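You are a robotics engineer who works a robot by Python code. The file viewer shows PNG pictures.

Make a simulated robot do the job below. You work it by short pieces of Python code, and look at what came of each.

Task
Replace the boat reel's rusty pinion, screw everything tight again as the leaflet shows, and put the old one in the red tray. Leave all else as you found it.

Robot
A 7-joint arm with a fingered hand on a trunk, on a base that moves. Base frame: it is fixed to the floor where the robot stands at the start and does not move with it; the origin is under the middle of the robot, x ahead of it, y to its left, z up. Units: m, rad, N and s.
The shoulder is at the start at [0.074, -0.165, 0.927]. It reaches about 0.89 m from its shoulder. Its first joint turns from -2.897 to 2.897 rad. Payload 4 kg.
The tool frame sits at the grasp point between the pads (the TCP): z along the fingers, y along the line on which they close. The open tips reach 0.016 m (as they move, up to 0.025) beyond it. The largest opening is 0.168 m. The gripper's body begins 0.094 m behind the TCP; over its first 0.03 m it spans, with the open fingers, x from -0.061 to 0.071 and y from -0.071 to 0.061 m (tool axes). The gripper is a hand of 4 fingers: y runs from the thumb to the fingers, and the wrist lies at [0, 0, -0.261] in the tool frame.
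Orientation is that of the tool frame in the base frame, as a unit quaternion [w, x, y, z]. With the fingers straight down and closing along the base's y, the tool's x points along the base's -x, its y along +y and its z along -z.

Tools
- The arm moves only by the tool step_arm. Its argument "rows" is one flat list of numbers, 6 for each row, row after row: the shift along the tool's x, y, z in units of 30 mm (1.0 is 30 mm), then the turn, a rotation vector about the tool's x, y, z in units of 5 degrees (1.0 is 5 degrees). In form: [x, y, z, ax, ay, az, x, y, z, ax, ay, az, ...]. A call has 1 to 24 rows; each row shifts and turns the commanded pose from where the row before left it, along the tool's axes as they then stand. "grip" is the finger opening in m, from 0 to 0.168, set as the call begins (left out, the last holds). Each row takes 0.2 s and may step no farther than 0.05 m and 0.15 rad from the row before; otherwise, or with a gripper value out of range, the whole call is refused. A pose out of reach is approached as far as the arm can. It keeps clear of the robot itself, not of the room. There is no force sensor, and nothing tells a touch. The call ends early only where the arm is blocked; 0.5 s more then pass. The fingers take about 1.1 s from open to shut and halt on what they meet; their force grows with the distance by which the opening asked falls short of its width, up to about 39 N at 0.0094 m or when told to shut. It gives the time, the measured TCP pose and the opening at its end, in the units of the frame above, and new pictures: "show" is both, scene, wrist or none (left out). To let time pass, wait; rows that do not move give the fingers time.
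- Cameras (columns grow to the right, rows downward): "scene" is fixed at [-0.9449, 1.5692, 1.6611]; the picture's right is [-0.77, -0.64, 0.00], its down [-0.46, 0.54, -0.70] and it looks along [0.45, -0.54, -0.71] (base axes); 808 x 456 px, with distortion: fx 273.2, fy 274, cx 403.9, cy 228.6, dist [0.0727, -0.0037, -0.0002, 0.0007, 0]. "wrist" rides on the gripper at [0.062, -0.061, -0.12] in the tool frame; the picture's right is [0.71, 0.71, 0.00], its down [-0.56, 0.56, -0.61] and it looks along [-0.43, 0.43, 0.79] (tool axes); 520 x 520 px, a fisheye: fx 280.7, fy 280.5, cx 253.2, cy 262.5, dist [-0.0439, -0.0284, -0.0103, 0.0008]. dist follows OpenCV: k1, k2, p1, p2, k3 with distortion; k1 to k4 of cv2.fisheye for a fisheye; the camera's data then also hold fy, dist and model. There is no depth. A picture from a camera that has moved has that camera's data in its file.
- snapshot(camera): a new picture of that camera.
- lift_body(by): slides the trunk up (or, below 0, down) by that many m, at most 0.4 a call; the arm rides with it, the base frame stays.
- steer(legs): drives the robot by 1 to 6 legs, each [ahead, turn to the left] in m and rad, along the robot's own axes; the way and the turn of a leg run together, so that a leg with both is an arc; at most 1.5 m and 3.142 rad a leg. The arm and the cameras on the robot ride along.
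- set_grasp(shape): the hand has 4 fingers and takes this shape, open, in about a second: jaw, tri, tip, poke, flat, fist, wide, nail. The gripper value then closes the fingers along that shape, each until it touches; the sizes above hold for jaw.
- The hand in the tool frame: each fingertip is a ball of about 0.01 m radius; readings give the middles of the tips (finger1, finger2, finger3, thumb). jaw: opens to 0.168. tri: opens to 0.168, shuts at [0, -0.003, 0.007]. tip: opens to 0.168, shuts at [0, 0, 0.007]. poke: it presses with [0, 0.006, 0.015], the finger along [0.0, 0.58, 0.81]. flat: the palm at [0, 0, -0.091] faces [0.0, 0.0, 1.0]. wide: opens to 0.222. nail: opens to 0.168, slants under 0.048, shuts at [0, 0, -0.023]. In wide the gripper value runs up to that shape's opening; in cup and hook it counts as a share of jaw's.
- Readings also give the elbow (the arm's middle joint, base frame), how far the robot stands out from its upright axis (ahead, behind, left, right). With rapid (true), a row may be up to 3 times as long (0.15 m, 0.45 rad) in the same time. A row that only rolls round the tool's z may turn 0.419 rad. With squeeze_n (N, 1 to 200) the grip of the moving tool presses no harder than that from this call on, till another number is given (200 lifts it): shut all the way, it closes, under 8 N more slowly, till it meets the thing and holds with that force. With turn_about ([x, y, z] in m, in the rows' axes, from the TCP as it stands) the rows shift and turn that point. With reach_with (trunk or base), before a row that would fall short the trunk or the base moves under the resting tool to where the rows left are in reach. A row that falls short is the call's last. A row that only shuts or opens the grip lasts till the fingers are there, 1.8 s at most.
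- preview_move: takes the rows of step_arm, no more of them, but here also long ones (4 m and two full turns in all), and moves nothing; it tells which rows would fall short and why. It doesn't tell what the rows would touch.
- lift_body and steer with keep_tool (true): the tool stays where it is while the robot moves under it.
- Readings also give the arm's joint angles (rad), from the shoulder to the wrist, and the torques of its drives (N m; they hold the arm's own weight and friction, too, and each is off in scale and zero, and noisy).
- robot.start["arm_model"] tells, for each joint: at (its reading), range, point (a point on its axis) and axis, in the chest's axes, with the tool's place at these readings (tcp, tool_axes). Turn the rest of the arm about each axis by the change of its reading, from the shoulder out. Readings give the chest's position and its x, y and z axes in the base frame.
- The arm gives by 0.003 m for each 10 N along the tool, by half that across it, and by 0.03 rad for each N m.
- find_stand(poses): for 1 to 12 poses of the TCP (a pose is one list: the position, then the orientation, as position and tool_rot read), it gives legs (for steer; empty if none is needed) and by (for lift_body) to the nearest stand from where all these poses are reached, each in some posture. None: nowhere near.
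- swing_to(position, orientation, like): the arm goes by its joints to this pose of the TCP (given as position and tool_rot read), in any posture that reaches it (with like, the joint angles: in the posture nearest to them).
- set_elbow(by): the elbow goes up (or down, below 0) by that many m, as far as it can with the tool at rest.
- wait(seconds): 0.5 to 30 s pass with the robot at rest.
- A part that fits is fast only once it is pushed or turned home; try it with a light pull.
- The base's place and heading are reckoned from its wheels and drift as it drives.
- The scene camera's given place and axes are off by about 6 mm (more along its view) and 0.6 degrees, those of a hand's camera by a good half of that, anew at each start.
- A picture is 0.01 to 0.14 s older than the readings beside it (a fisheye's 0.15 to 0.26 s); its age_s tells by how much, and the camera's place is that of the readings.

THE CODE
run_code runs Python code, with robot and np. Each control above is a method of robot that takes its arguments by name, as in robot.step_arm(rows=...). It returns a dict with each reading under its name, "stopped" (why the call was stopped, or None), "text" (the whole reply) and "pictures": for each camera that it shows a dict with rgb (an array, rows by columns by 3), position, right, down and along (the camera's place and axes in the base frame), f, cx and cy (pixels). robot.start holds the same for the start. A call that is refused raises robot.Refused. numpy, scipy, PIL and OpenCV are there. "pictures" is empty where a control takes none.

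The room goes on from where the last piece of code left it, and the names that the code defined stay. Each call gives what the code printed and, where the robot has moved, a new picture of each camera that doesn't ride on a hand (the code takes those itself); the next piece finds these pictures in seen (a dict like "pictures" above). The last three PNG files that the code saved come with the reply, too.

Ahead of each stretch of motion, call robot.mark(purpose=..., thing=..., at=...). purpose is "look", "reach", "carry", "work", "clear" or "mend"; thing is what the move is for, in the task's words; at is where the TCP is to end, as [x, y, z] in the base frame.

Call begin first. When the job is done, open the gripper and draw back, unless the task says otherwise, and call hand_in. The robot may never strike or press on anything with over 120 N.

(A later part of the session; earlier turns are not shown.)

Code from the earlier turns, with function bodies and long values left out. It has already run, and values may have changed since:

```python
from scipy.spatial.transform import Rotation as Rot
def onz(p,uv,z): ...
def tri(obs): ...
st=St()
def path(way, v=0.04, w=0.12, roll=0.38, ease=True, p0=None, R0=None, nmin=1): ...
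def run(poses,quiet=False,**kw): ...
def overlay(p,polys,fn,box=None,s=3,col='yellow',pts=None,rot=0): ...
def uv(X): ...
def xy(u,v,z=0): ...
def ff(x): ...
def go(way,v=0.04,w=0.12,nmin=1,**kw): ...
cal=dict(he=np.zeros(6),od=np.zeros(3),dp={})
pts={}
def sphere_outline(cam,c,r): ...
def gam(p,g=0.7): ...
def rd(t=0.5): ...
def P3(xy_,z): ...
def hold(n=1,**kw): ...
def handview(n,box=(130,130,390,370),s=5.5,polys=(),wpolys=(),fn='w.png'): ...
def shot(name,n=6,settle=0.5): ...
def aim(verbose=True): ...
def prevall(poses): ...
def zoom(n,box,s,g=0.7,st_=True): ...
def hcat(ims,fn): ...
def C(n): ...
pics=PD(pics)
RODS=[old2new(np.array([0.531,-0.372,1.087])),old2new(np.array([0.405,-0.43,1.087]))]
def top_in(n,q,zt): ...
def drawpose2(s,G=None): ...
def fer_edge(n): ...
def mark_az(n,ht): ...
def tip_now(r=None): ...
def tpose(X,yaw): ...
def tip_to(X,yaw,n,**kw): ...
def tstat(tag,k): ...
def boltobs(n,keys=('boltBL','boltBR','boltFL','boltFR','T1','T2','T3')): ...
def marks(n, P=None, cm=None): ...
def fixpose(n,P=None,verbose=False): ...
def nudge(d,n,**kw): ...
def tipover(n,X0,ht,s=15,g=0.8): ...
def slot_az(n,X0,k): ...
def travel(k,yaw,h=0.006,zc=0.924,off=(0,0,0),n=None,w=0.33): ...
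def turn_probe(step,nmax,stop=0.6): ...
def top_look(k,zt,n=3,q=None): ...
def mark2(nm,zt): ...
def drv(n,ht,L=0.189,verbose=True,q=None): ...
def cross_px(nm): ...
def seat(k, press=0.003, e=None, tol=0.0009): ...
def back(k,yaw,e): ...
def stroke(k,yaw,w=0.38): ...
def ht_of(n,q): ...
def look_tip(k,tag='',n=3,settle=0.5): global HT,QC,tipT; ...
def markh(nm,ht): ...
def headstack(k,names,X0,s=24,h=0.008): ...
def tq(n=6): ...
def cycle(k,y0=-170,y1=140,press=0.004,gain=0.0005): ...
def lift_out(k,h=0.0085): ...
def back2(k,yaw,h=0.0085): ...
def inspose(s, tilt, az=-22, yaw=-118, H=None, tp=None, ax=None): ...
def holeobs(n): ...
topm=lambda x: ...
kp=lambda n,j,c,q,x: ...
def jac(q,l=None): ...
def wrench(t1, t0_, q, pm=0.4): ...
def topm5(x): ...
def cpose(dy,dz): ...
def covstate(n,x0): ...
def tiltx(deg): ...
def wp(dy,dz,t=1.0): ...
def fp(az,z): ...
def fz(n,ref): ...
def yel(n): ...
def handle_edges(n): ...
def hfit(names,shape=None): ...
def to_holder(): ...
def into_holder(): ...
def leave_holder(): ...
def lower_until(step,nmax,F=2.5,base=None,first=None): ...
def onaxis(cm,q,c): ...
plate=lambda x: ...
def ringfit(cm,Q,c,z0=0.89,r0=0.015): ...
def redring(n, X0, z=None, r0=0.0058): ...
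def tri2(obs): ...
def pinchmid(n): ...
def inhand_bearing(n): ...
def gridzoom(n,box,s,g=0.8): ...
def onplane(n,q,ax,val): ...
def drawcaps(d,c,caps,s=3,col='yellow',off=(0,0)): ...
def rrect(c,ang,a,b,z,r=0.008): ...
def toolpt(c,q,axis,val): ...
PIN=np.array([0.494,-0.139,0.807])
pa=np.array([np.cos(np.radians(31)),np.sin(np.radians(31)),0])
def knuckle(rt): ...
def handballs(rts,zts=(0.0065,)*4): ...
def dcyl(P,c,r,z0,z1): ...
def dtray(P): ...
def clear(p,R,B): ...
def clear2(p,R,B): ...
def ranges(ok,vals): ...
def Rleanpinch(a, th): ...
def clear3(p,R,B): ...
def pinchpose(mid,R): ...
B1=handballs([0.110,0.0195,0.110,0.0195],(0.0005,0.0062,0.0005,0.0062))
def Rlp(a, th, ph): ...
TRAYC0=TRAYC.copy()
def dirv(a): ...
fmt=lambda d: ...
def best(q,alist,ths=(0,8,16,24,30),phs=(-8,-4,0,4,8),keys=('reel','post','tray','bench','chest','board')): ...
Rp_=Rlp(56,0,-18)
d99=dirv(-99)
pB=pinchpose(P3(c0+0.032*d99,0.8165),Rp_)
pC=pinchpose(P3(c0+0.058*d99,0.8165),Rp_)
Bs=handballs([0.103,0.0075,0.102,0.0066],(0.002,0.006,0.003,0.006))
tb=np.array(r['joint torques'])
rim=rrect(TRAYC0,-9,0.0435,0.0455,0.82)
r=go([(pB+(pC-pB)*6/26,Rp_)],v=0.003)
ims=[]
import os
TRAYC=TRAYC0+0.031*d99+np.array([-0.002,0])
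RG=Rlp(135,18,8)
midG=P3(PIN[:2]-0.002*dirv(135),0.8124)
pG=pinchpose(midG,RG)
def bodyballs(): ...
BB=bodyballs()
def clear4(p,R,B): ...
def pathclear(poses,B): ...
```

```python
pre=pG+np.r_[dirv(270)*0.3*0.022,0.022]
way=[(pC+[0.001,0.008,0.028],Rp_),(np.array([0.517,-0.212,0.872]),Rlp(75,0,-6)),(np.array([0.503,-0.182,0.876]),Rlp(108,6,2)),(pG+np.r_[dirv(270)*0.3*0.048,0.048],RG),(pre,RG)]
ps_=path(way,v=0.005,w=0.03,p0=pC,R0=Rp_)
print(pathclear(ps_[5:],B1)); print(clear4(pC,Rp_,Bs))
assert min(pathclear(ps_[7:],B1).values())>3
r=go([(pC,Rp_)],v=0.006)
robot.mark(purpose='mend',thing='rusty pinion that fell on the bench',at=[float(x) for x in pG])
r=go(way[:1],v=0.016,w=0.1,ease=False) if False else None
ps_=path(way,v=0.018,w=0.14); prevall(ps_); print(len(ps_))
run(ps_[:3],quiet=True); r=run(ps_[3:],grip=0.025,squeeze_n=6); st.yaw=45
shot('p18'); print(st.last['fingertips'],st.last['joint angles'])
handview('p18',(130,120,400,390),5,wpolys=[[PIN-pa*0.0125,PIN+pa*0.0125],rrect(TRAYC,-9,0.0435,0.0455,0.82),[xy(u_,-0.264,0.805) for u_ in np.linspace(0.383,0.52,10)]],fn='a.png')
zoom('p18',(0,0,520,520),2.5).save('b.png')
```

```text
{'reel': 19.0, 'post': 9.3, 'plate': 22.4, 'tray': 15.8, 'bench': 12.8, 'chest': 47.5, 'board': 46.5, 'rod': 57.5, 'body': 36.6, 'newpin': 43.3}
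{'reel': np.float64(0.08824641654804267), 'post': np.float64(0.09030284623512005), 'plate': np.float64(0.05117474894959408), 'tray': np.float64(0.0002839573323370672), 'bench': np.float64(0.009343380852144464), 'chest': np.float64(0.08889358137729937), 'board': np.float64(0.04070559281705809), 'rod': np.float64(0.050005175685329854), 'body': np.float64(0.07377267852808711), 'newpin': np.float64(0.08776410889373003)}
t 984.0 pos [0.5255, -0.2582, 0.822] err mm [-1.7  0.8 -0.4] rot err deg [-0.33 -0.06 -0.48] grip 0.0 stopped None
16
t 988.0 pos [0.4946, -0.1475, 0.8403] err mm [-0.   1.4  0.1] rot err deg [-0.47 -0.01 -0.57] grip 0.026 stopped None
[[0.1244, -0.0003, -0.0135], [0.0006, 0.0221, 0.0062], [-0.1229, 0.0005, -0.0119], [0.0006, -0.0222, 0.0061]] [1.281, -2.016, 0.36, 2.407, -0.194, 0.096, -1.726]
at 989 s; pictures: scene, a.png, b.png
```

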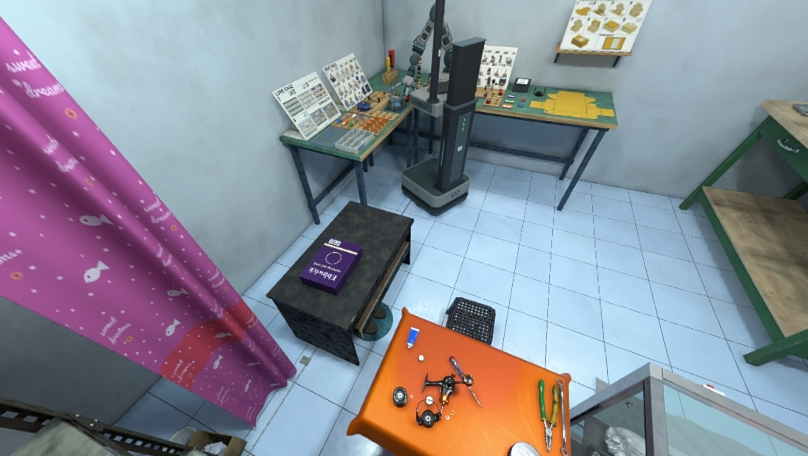

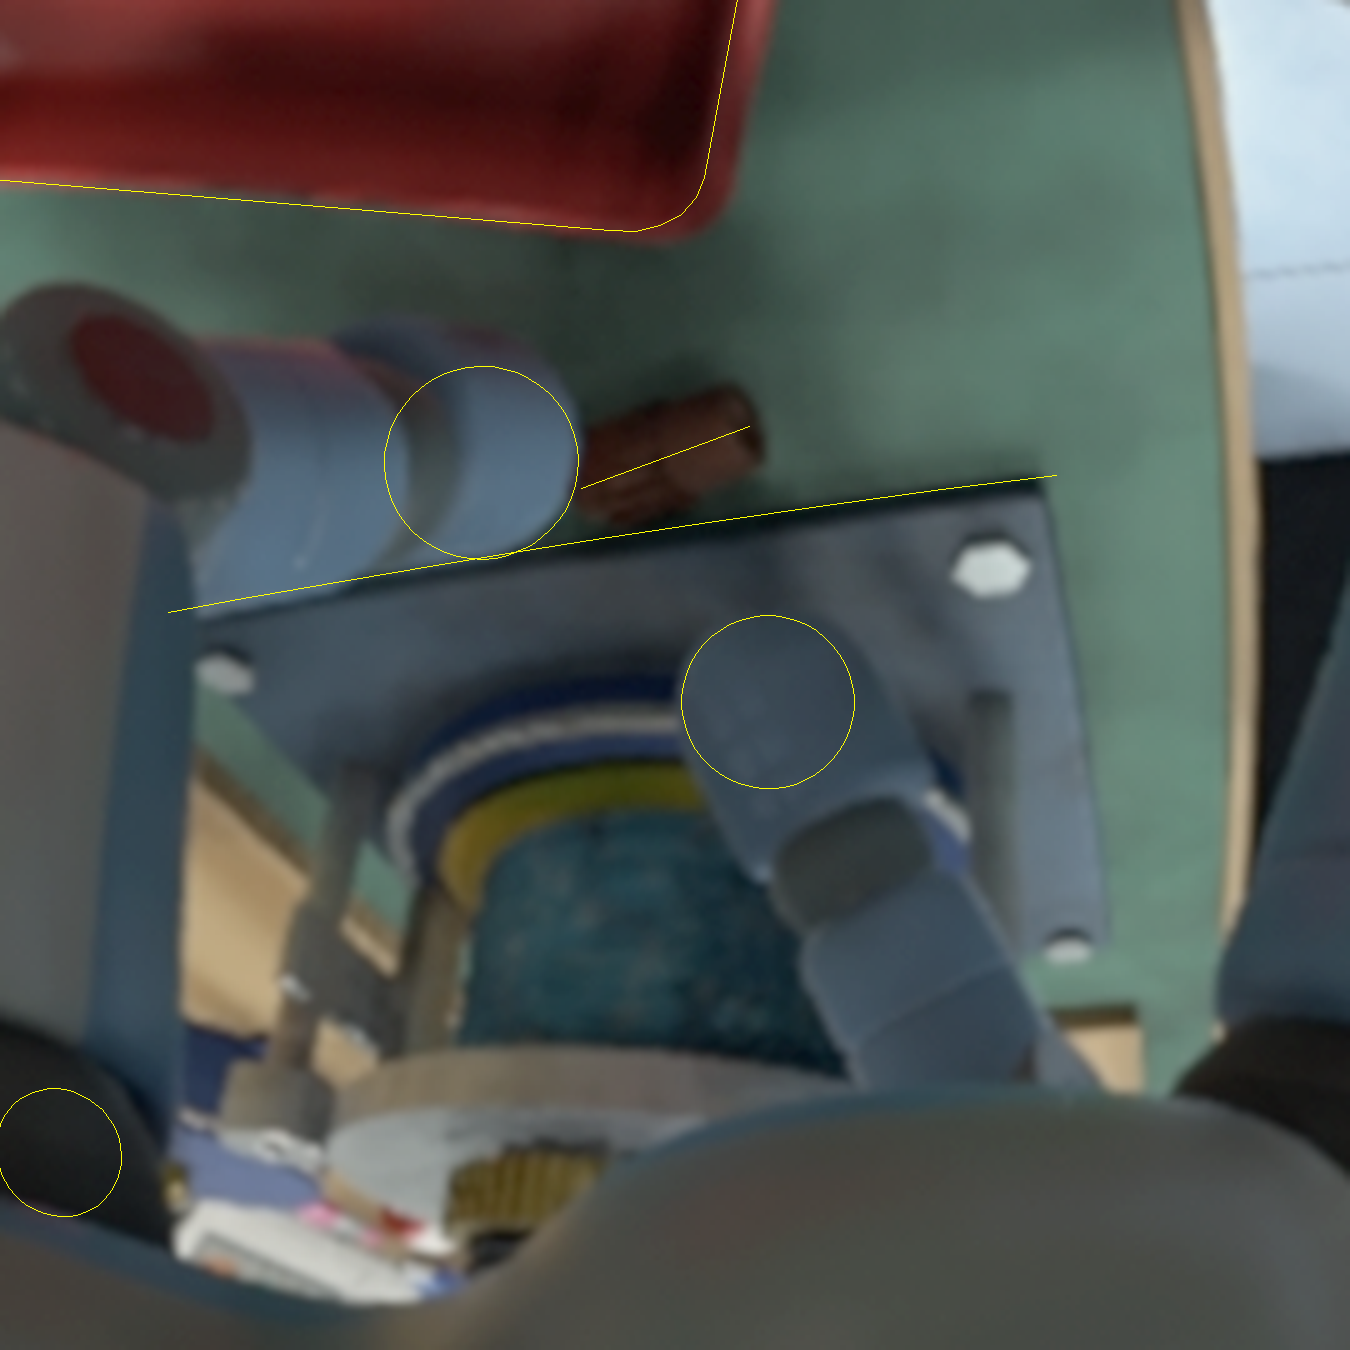

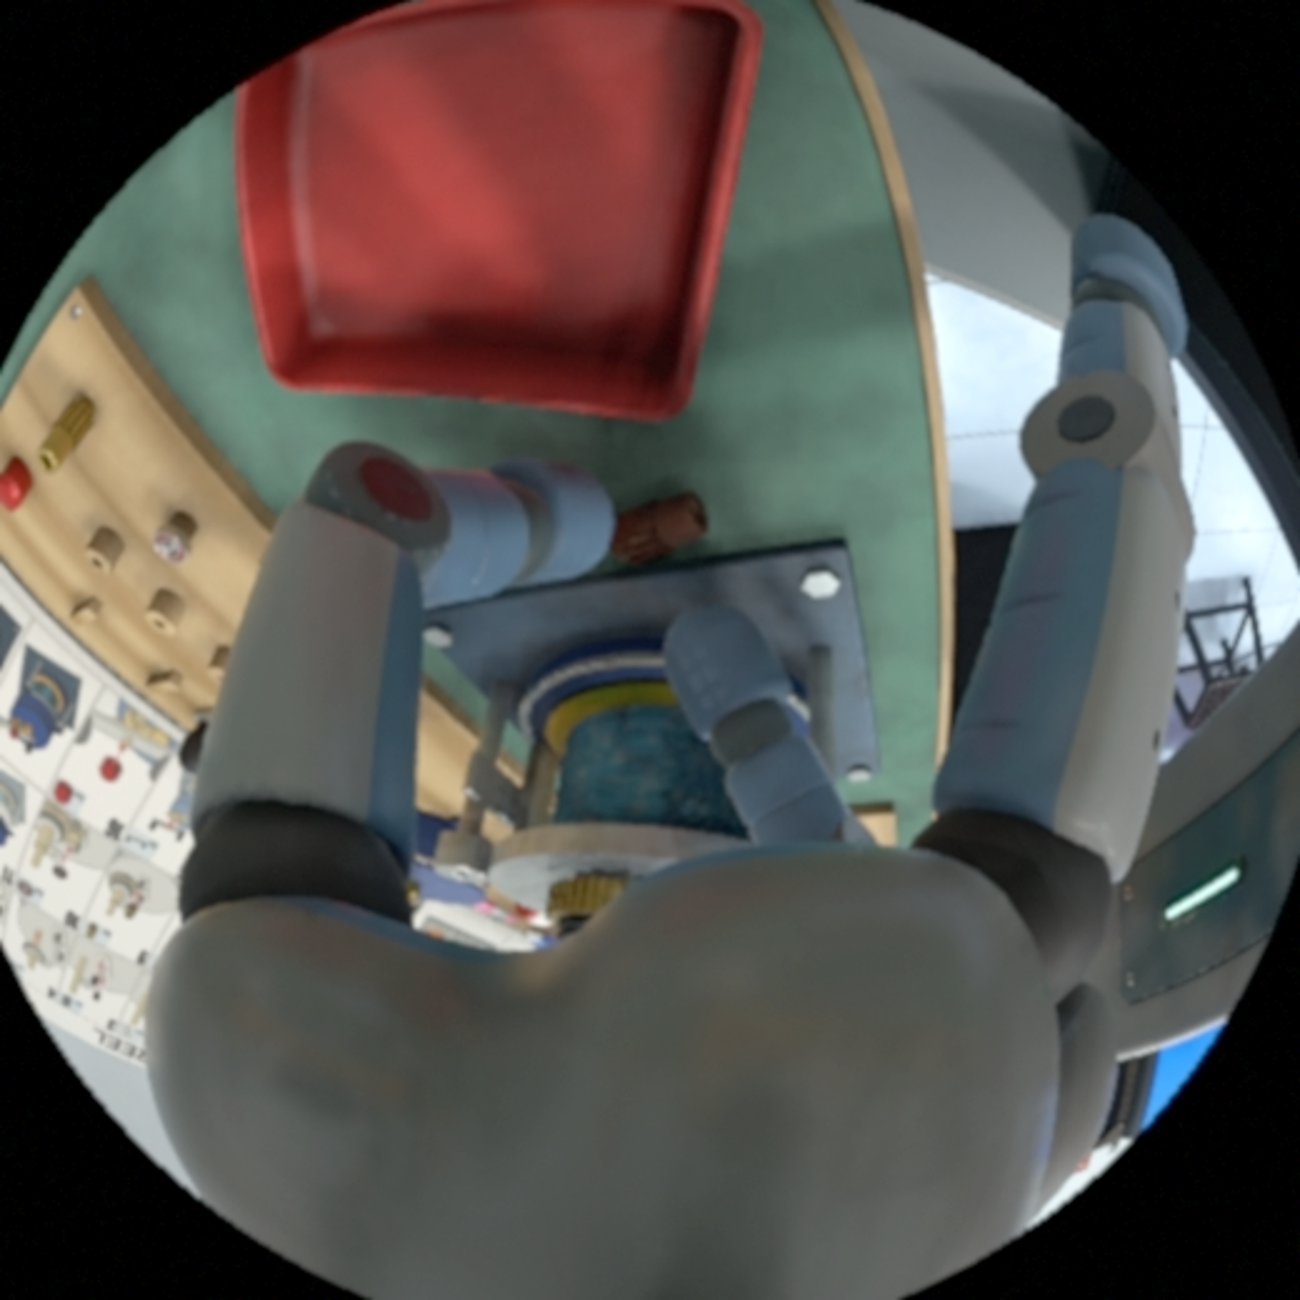

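```python
fixpose('p18',verbose=True); c=C('p18'); print(c['tcp']-st.p, np.degrees(Rot.from_matrix(c['Rt']@st.R.T).as_rotvec()))
print('idle knuckle',np.round(toolpt(c,(1085/2.5,417/2.5),1,-0.011),4))
Bo=handballs([0.124,0.022,0.123,0.022],(-0.013,0.0062,-0.012,0.0062)); Bc=handballs([0.103,0.012,0.103,0.012],(0.002,0.0062,0.002,0.0062))
TRAYC=TRAYC0+0.031*d99+np.array([-0.0035,0.0005])
for a,th,ph in ((135,18,8),(133,18,8),(133,20,7),(132,22,7),(131,24,7)):
    R=Rlp(a,th,ph); p=pinchpose(P3(PIN[:2]-0.004*dirv(a)-0.001*pa[:2],0.812),R); print(a,th,ph,fmt(clear4(p,R,Bo)),'\n    ',fmt(clear4(p,R,Bc)),np.round((p+Bo[[16,48],:3]@R.T)[:,2],4))
def cyl_outline(c,p0,p1,r):
    a=(p1-p0)/np.linalg.norm(p1-p0); e1=np.cross(a,[0,0,1.]) if abs(a[2])<0.9 else np.cross(a,[1,0,0.]); e1/=np.linalg.norm(e1); e2=np.cross(a,e1)
    ring=lambda q:[q+r*(np.cos(t)*e1+np.sin(t)*e2) for t in np.linspace(0,2*np.pi,25)]
    n=np.cross(a,(p0+p1)/2-c['position']); n/=np.linalg.norm(n)
    return [ring(p0),ring(p1),[p0+n*r,p1+n*r],[p0-n*r,p1-n*r]]
ims=[]
for n,box in (('p18',(225,175,305,255)),('p15',(330,145,410,225))):
    c=gam(C(n),0.55); ims.append(overlay(c,cyl_outline(c,PIN-pa*0.0125,PIN-pa*0.001,0.00625)+cyl_outline(c,PIN-pa*0.001,PIN+pa*0.009,0.0073)+[[xy(u_,-0.264,z_) for u_ in np.linspace(0.383,0.52,20)] for z_ in(0.8,0.805)],'t.png',box,11))
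os.remove('t.png'); hcat(ims,'a.png')
```

```text
p18 ['boltBR', 'boltFL', 'T1', 'T2'] [ 1.13 -1.48 -0.79 -0.08 -0.2   0.07] cost 8.3
[ 0.0005 -0.0004 -0.0008] [-0.465  -0.2477 -0.5565]
idle knuckle [ 0.0829 -0.011  -0.0555]
135 18 8 {'reel': 13.7, 'post': 4.5, 'plate': -0.1, 'tray': 1.9, 'bench': 19.6, 'chest': 59.1, 'board': 47.9, 'rod': 70.7, 'body': 27.0, 'newpin': 115.0} 
     {'reel': 14.9, 'post': 10.6, 'plate': 1.7, 'tray': 7.1, 'bench': 1.1, 'chest': 72.2, 'board': 33.4, 'rod': 70.7, 'body': 27.0, 'newpin': 122.2} [0.8151 0.8089]
133 18 8 {'reel': 12.4, 'post': 3.1, 'plate': -0.1, 'tray': 1.1, 'bench': 21.4, 'chest': 55.6, 'board': 47.8, 'rod': 73.4, 'body': 26.7, 'newpin': 117.0} 
     {'reel': 16.1, 'post': 11.2, 'plate': 1.6, 'tray': 6.4, 'bench': 2.7, 'chest': 69.4, 'board': 32.8, 'rod': 73.4, 'body': 26.7, 'newpin': 123.9} [0.8151 0.8089]
133 20 7 {'reel': 13.1, 'post': 3.2, 'plate': -0.5, 'tray': 1.2, 'bench': 20.2, 'chest': 55.9, 'board': 51.9, 'rod': 74.7, 'body': 28.3, 'newpin': 118.7} 
     {'reel': 16.3, 'post': 11.1, 'plate': 1.4, 'tray': 6.3, 'bench': 1.7, 'chest': 70.1, 'board': 36.4, 'rod': 74.7, 'body': 28.3, 'newpin': 125.5} [0.8147 0.8093]
132 22 7 {'reel': 13.2, 'post': 3.4, 'plate': -0.5, 'tray': 0.2, 'bench': 19.9, 'chest': 54.3, 'board': 55.8, 'rod': 76.1, 'body': 30.7, 'newpin': 120.8} 
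     {'reel': 17.5, 'post': 11.2, 'plate': 1.4, 'tray': 5.3, 'bench': 1.9, 'chest': 69.1, 'board': 39.6, 'rod': 76.1, 'body': 30.7, 'newpin': 127.5} [0.8147 0.8093]
131 24 7 {'reel': 13.3, 'post': 3.6, 'plate': -0.5, 'tray': -0.7, 'bench': 19.7, 'chest': 52.9, 'board': 59.6, 'rod': 78.0, 'body': 33.1, 'newpin': 123.0} 
     {'reel': 17.9, 'post': 11.4, 'plate': 1.4, 'tray': 4.4, 'bench': 2.4, 'chest': 68.2, 'board': 42.9, 'rod': 78.0, 'body': 33.1, 'newpin': 129.5} [0.8147 0.8093]
at 989 s; pictures: a.png
```

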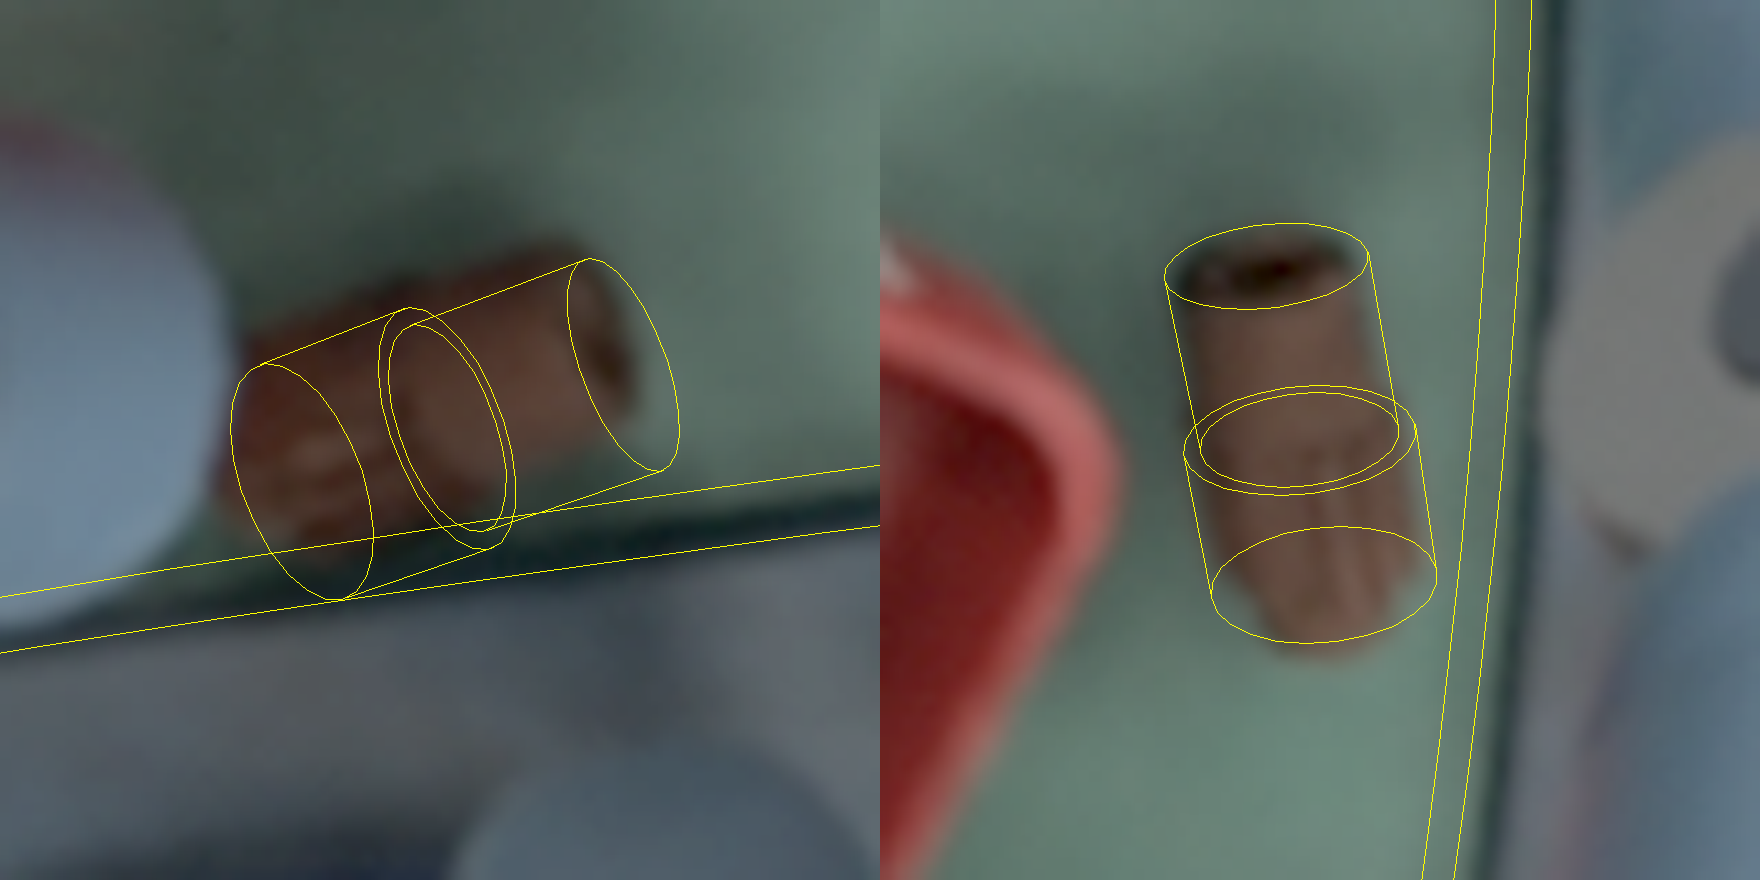

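```python
z2p=lambda x,y,s,box:(x/s+box[0]-0.5,y/s+box[1]-0.5)
E,res=tri([(C('p18'),z2p(598,335,11,(225,175))),(C('p15'),z2p(390,272,11,(330,145)))]); print(E,res)
E2,res=tri([(C('p18'),z2p(405,405,11,(225,175))),(C('p15'),z2p(417,440,11,(330,145)))]); print(E2,res)
for z_ in (0.8,0.803,0.805): print(z_,[np.round(uv(onz(C('p18'),z2p(x,y,11,(225,175)),z_))[1],4) for x,y in((800,492),(800,535))],[np.round(uv(onz(C('p15'),z2p(x,y,11,(330,145)),z_))[1],4) for x,y in((660,100),(690,100))])
print({k:np.round(v,4) for k,v in pts.items()})
```

```text
[ 0.485  -0.1424  0.8016] [array([ 0.1, -0.1]), array([0. , 0.2])]
[ 0.4955 -0.1367  0.802 ] [array([ 1.2, -0.5]), array([0.1, 1.2])]
0.8 [np.float64(-0.2627), np.float64(-0.2589)] [np.float64(-0.2607), np.float64(-0.2585)]
0.803 [np.float64(-0.2657), np.float64(-0.2621)] [np.float64(-0.2622), np.float64(-0.26)]
0.805 [np.float64(-0.2678), np.float64(-0.2642)] [np.float64(-0.2632), np.float64(-0.2611)]
{'P1': array([0.6419, 0.0283, 0.8106]), 'T1': array([ 0.6981, -0.1387,  0.8197]), 'T2': array([ 0.6862, -0.1014,  0.8195]), 'T3': array([ 0.6745, -0.0642,  0.8192]), 'boltBL': array([0.5313, 0.0275, 0.8085]), 'boltBR': array([ 0.5682, -0.0888,  0.8083]), 'boltFL': array([ 0.4148, -0.0094,  0.808 ]), 'boltFR': array([ 0.452 , -0.1259,  0.8081]), 'pg1': array([ 0.6478, -0.1447,  0.8184]), 'pg2': array([0.7126, 0.0475, 0.8185]), 'pgA': array([0.405 , 0.0686, 0.81  ]), 'pgB': array([0.4577, 0.0847, 0.8183]), 'pgR': array([ 0.8077, -0.1687,  0.8094]), 'sB': array([ 0.5527, -0.0572,  0.8862]), 'sF': array([ 0.4464, -0.091 ,  0.8862]), 'sL': array([0.4731, 0.0094, 0.8866]), 'shaft': array([ 0.4995, -0.0743,  0.9458])}
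at 989 s; pictures: none, as the robot has not moved
```

```python
cal['dp']['p15']=np.array([1.1,-1.5,-0.6,0,0,0])
E,res=tri([(C('p18'),z2p(598,335,11,(225,175))),(C('p15'),z2p(390,272,11,(330,145)))]); print(E,res)
for n,q in (('p18',z2p(598,335,11,(225,175))),('p15',z2p(390,272,11,(330,145)))): print(n,onz(C(n),q,0.8065))
PIN=np.array([0.4950,-0.1400,0.8065])
ims=[]
for n,box in (('p18',(225,175,305,255)),('p15',(330,145,410,225))):
    c=gam(C(n),0.55); ims.append(overlay(c,cyl_outline(c,PIN-pa*0.012,PIN-pa*0.0,0.0055)+cyl_outline(c,PIN-pa*0.0,PIN+pa*0.009,0.0066)+[[xy(u_,-0.262,z_) for u_ in np.linspace(0.383,0.52,20)] for z_ in(0.8,0.803)],'t.png',box,11))
os.remove('t.png'); hcat(ims,'a.png')
```

```text
[ 0.4849 -0.1462  0.8055] [array([-0.,  0.]), array([-0., -0.])]
p18 [ 0.4849 -0.1471  0.8065]
p15 [ 0.4847 -0.1467  0.8065]
at 989 s; pictures: a.png
```

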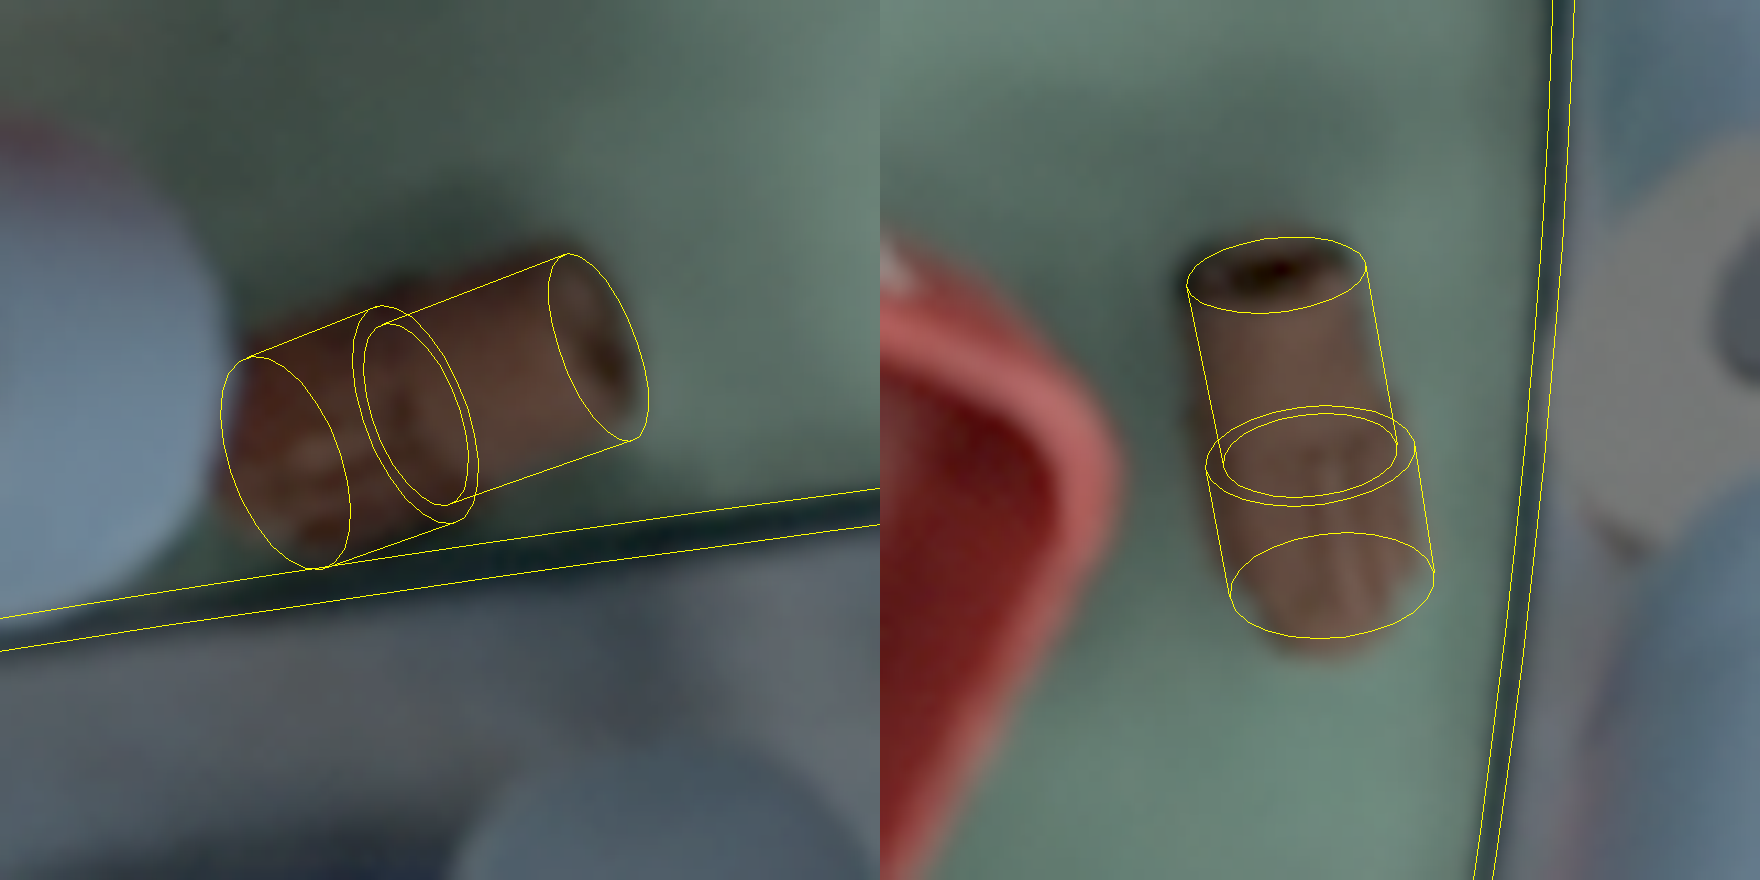

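```python
PIN=np.array([0.4952,-0.1408,0.8063]); RG=Rlp(133,18,5)
midG=P3(PIN[:2]-0.0042*dirv(133)-0.0005*pa[:2],0.8115); pG=pinchpose(midG,RG); print(fmt(clear4(pG,RG,Bo)),'\n',fmt(clear4(pG,RG,Bc)),np.round((pG+Bo[[16,48],:3]@RG.T),4))
pGc=pG-np.array([0.0005,-0.0004,-0.0008])
aim(False); r=go([(pGc+[0,0,0.010],RG),(pGc+[0,0,0.003],RG)],v=0.005,w=0.05); tb=np.array(r['joint torques']); f0=np.array(r['fingertips'])
for i in range(3):
    r=run([(st.p+[0,0,-0.0015],RG)],quiet=True); w_=wrench(r['joint torques'],tb,r['joint angles'],pm=0.15)[0]; print(np.round(st.p,4),r['position'],w_,np.round((np.array(r['fingertips'])-f0)*1000,1).tolist())
    if w_[2]<-2.5: break
shot('p19'); fixpose('p19',verbose=True); print(pinchmid('p19'))
c=C('p19'); handview('p19',(160,150,370,360),6,wpolys=cyl_outline(c,PIN-pa*0.012,PIN,0.0055)+cyl_outline(c,PIN,PIN+pa*0.009,0.0066),fn='a.png')
```

```text
{'reel': 12.5, 'post': 2.9, 'plate': -1.7, 'tray': 1.9, 'bench': 20.1, 'chest': 58.5, 'board': 47.6, 'rod': 76.0, 'body': 24.3, 'newpin': 116.9} 
 {'reel': 15.9, 'post': 11.1, 'plate': 2.4, 'tray': 6.6, 'bench': 1.2, 'chest': 72.6, 'board': 32.4, 'rod': 76.0, 'body': 24.3, 'newpin': 123.8} [[ 0.4827 -0.1281  0.8134]
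 [ 0.5126 -0.1602  0.8096]]
t 990.1 pos [0.4955, -0.1461, 0.8205] err mm [-0.6 -0.7 -0.7] rot err deg [-0.55 -0.07 -0.62] grip 0.0258 stopped None
[ 0.4961 -0.1454  0.8197] [0.4956, -0.1463, 0.8202] [ 0.54  1.87 -5.43 -0.07 -0.04 -0.04] [[0.0, 0.0, 0.0], [0.0, 0.0, 0.0], [0.0, 0.0, 0.0], [0.0, 0.0, 0.0]]
p19 ['boltBR', 'boltFR', 'T1', 'T2'] [ 0.92 -0.93 -1.07 -0.04 -0.13  0.08] cost 5.5
[ 0.4974 -0.1458  0.8129]
at 991 s; pictures: scene, a.png
```

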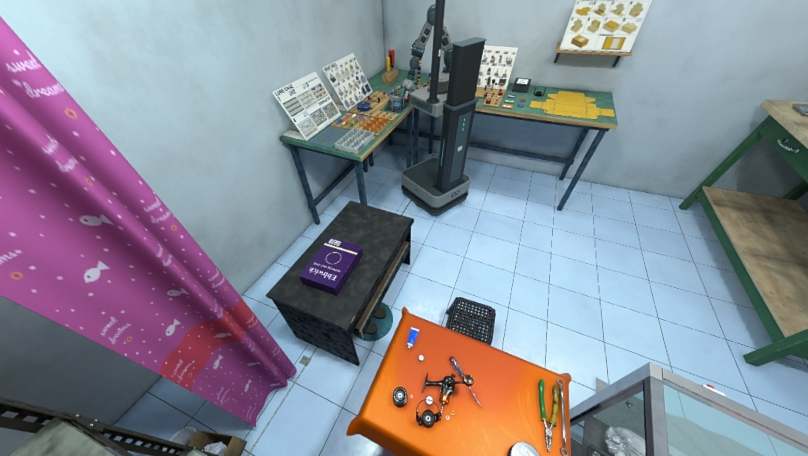

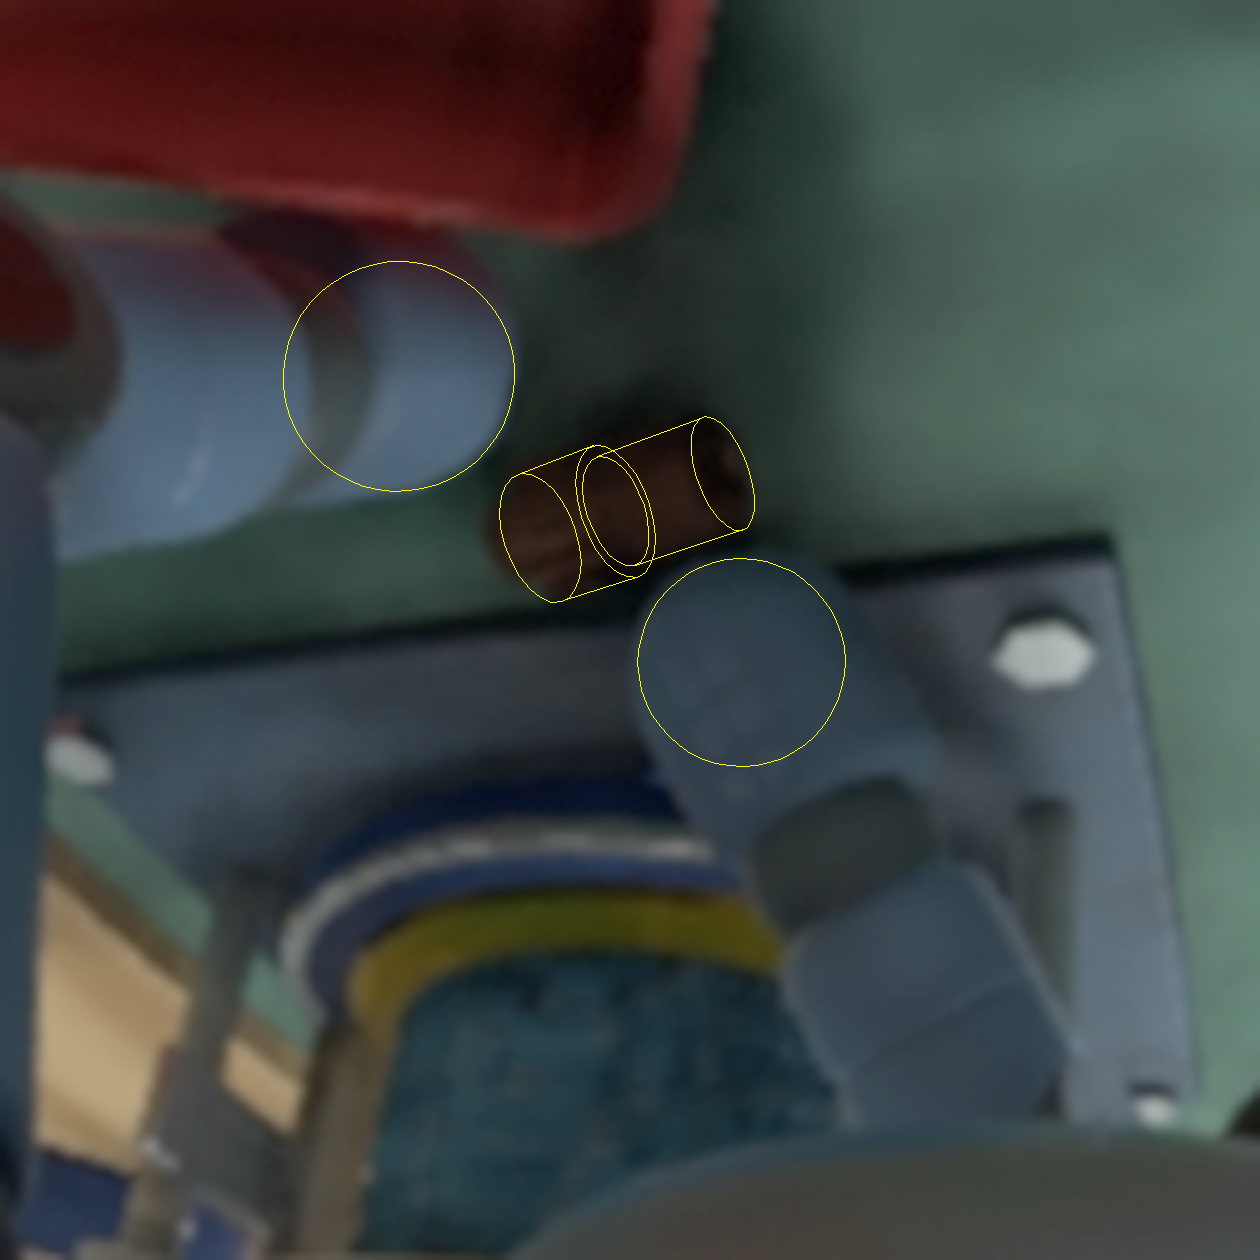

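```python
m0=st.p+st.R@np.array([0,0,0.0062]); R2=Rlp(133,18,2); m1=m0+np.r_[0.0006*pa[:2]+0.001*dirv(133),-0.0012]
ps_=[(st.p.copy(),st.R.copy())]+path([(pinchpose(m1,R2),R2)],v=0.002,w=0.02,nmin=3)
r=run(ps_,grip=0.0,squeeze_n=6)
for i in range(4):
    w0=r['grip_width']; r=rd(0.5); print(r['grip_width'],r['fingertips'],wrench(r['joint torques'],tb,r['joint angles'],pm=0.15)[0])
    if abs(r['grip_width']-w0)<0.0008: break
shot('p20',settle=0); fixpose('p20',verbose=True); print(pinchmid('p20'))
c=C('p20'); handview('p20',(160,150,370,360),6,wpolys=cyl_outline(c,PIN-pa*0.012,PIN,0.0055)+cyl_outline(c,PIN,PIN+pa*0.009,0.0066),fn='a.png')
```

```text
t 993.4 pos [0.4946, -0.1436, 0.8205] err mm [-1.1  0.5  2. ] rot err deg [-0.12  0.   -0.32] grip 0.0073 stopped None
0.0073 [[0.1043, 0.0002, 0.0018], [0.0003, 0.0123, 0.0053], [-0.1053, 0.0009, -0.0005], [-0.0001, -0.0072, 0.0044]] [ 1.93  0.99 -5.13 -0.06  0.02 -0.03]
p20 ['T1', 'T2'] [ 0.99 -1.69 -0.09 -0.01  0.   -0.01] cost 0.6
[ 0.4948 -0.1424  0.8158]
at 994 s; pictures: scene, a.png
```

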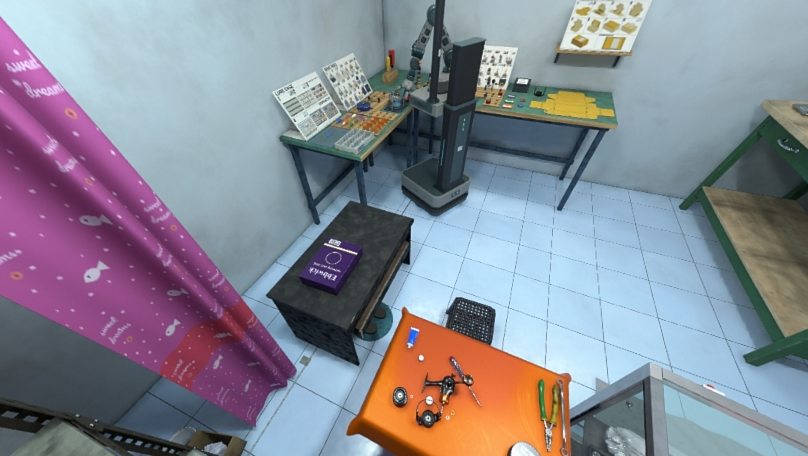

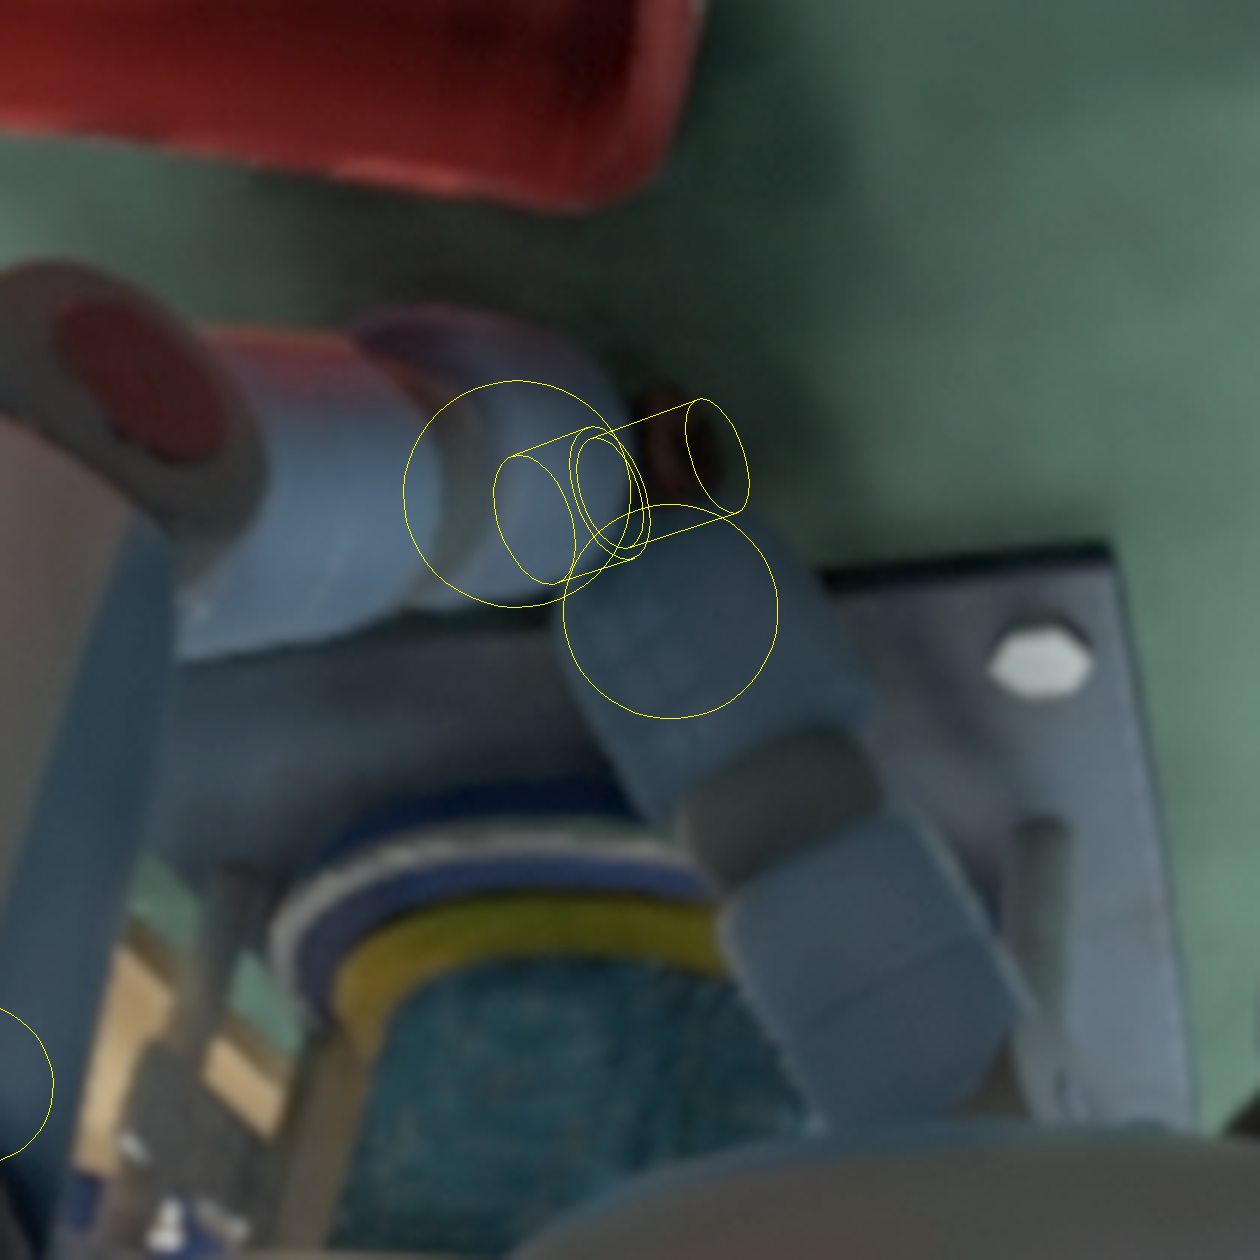

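```python
aim(False); m0=st.p+st.R@np.array([0,0,0.0062]); print(m0)
R3=Rlp(131,17,0)
m1=m0+np.r_[0.0075*dirv(296),-0.0005]
r=go([(pinchpose(m1,R3),R3)],v=0.002,w=0.02); print(r['fingertips'],wrench(r['joint torques'],tb,r['joint angles'],pm=0.15)[0])
r=run([(st.p.copy(),st.R.copy())]+[(st.p+[0,0,-0.0005*k],st.R) for k in (1,2,3)],grip=0.018); r=rd(0.5)
print(r['position'],r['grip_width'],r['fingertips'],wrench(r['joint torques'],tb,r['joint angles'],pm=0.15)[0])
shot('p21',settle=0); fixpose('p21',verbose=True); print(pinchmid('p21'))
c=C('p21'); PN=PIN+np.r_[0.0075*dirv(296),0]+0.002*pa; handview('p21',(160,150,370,360),6,wpolys=cyl_outline(c,PN-pa*0.012,PN,0.0055)+cyl_outline(c,PN,PN+pa*0.009,0.0066),fn='a.png')
```

```text
[ 0.4966 -0.1437  0.8121]
t 995.4 pos [0.4982, -0.1497, 0.8204] err mm [-0.3  1.9  2.9] rot err deg [-0.13 -0.1  -0.31] grip 0.006 stopped None
[[0.1043, 0.0002, 0.0018], [0.0003, 0.0123, 0.0053], [-0.1056, 0.0005, 0.0015], [0.001, -0.007, 0.0047]] [  3.61  -2.12 -10.19   0.16   0.01   0.08]
t 997.3 pos [0.4986, -0.151, 0.8181] err mm [0.1 0.6 2.1] rot err deg [-0.34 -0.18 -0.34] grip 0.0194 stopped None
[0.4973, -0.1507, 0.8181] 0.0175 [[0.1217, 0.0004, -0.0107], [-0.0002, 0.0169, 0.0064], [-0.1222, -0.0001, -0.0117], [0.0001, -0.0165, 0.0063]] [ 2.47 -0.08 -7.47 -0.06  0.05 -0.01]
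p21 ['boltBR', 'T1', 'T2'] [ 0.92 -1.74 -0.26 -0.04 -0.12  0.06] cost 5.4
[ 0.5    -0.1511  0.8115]
at 998 s; pictures: scene, a.png
```

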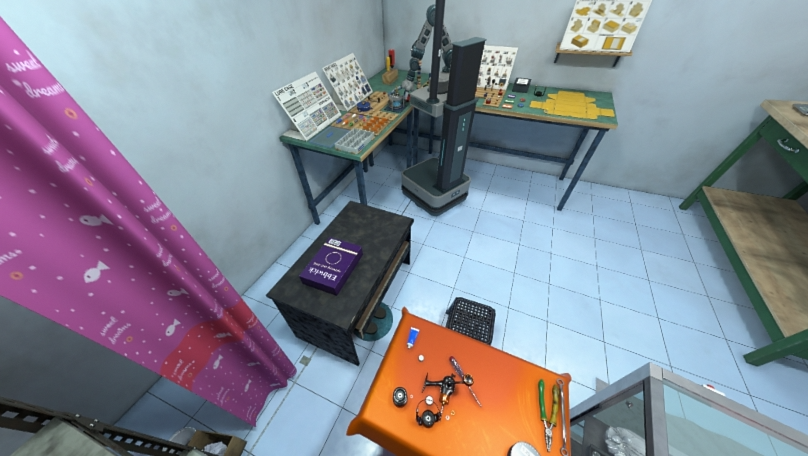

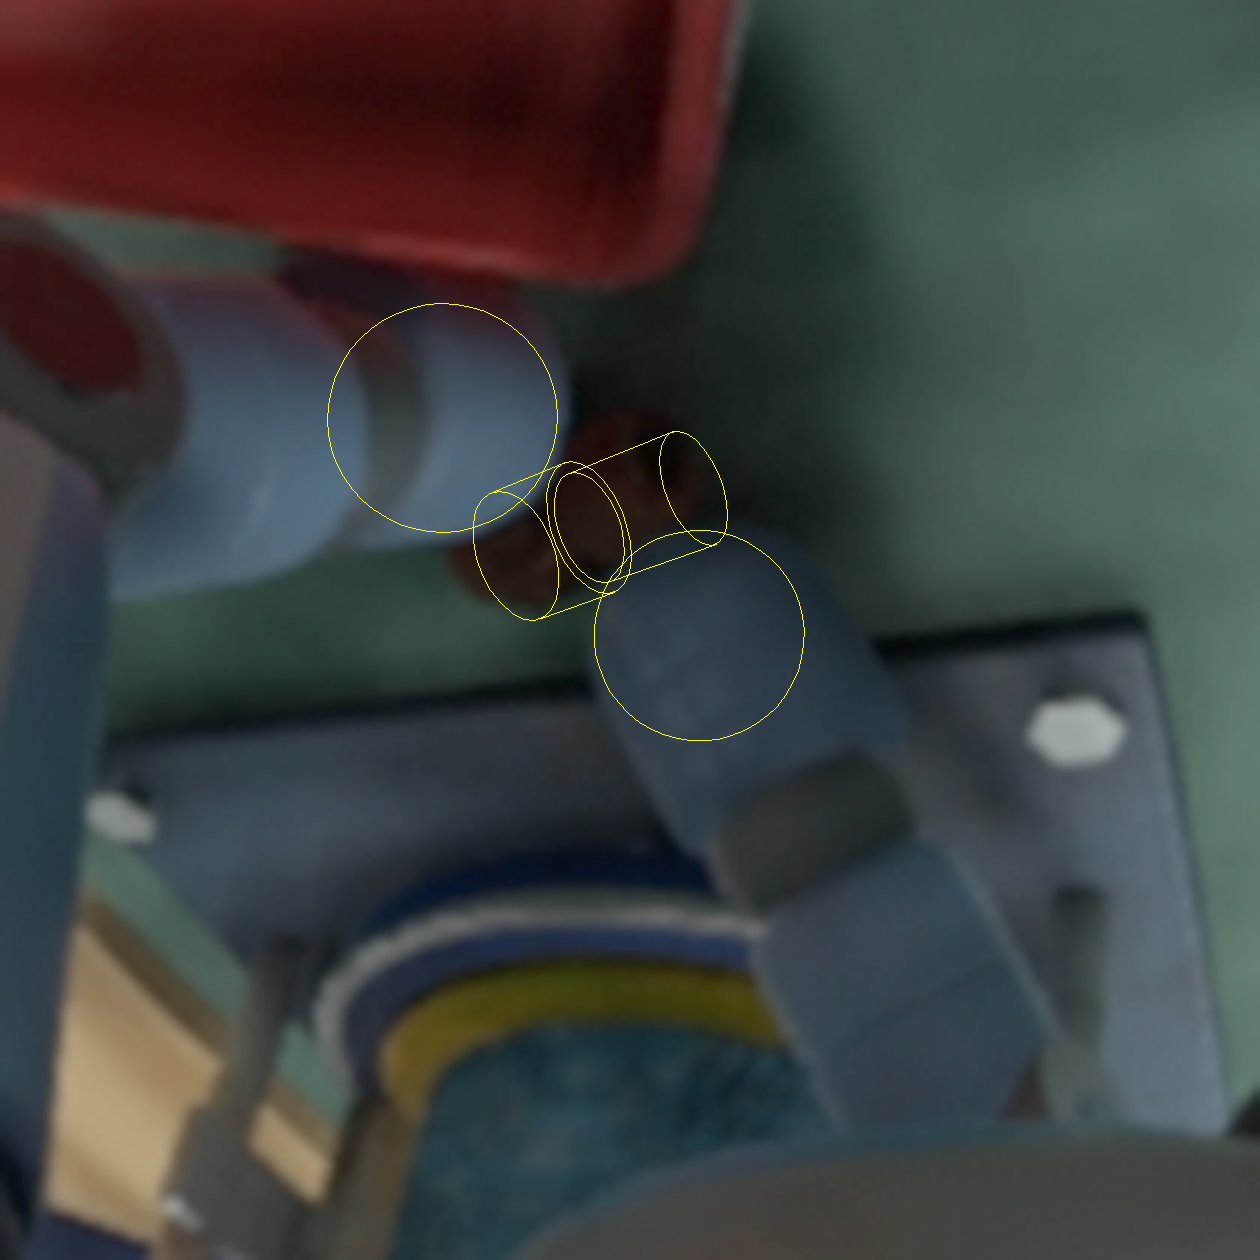

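```python
r=hold(grip=0.007,squeeze_n=6,quiet=True)
for i in range(4):
    print(r['position'],r['grip_width'],r['fingertips'],wrench(r['joint torques'],tb,r['joint angles'],pm=0.15)[0])
    w0=r['grip_width']; r=rd(0.5)
    if abs(r['grip_width']-w0)<0.0008: break
print(r['position'],r['grip_width'],r['fingertips'],wrench(r['joint torques'],tb,r['joint angles'],pm=0.15)[0])
shot('p22',settle=0); fixpose('p22',verbose=True); print(pinchmid('p22'))
handview('p22',(160,150,370,360),6,fn='a.png')
```

```text
[0.5, -0.1506, 0.8175] 0.0106 [[0.1204, -0.0005, -0.0093], [-0.0003, 0.0108, 0.0058], [-0.1223, 0.0002, -0.0115], [-0.0006, -0.0117, 0.005]] [ 1.3   1.15 -7.46  0.05  0.01  0.05]
[0.5001, -0.1507, 0.8177] 0.0101 [[0.1174, -0.0002, -0.0067], [-0.0003, 0.0108, 0.0058], [-0.1185, 0.0003, -0.0065], [-0.0009, -0.0123, 0.0055]] [ 1.55  1.59 -8.53 -0.11 -0.04 -0.04]
p22 ['boltBR', 'boltFR', 'T1', 'T2'] [ 0.4  -1.73  0.1  -0.03 -0.08  0.14] cost 13.4
[ 0.502  -0.1517  0.8122]
at 999 s; pictures: scene, a.png
```

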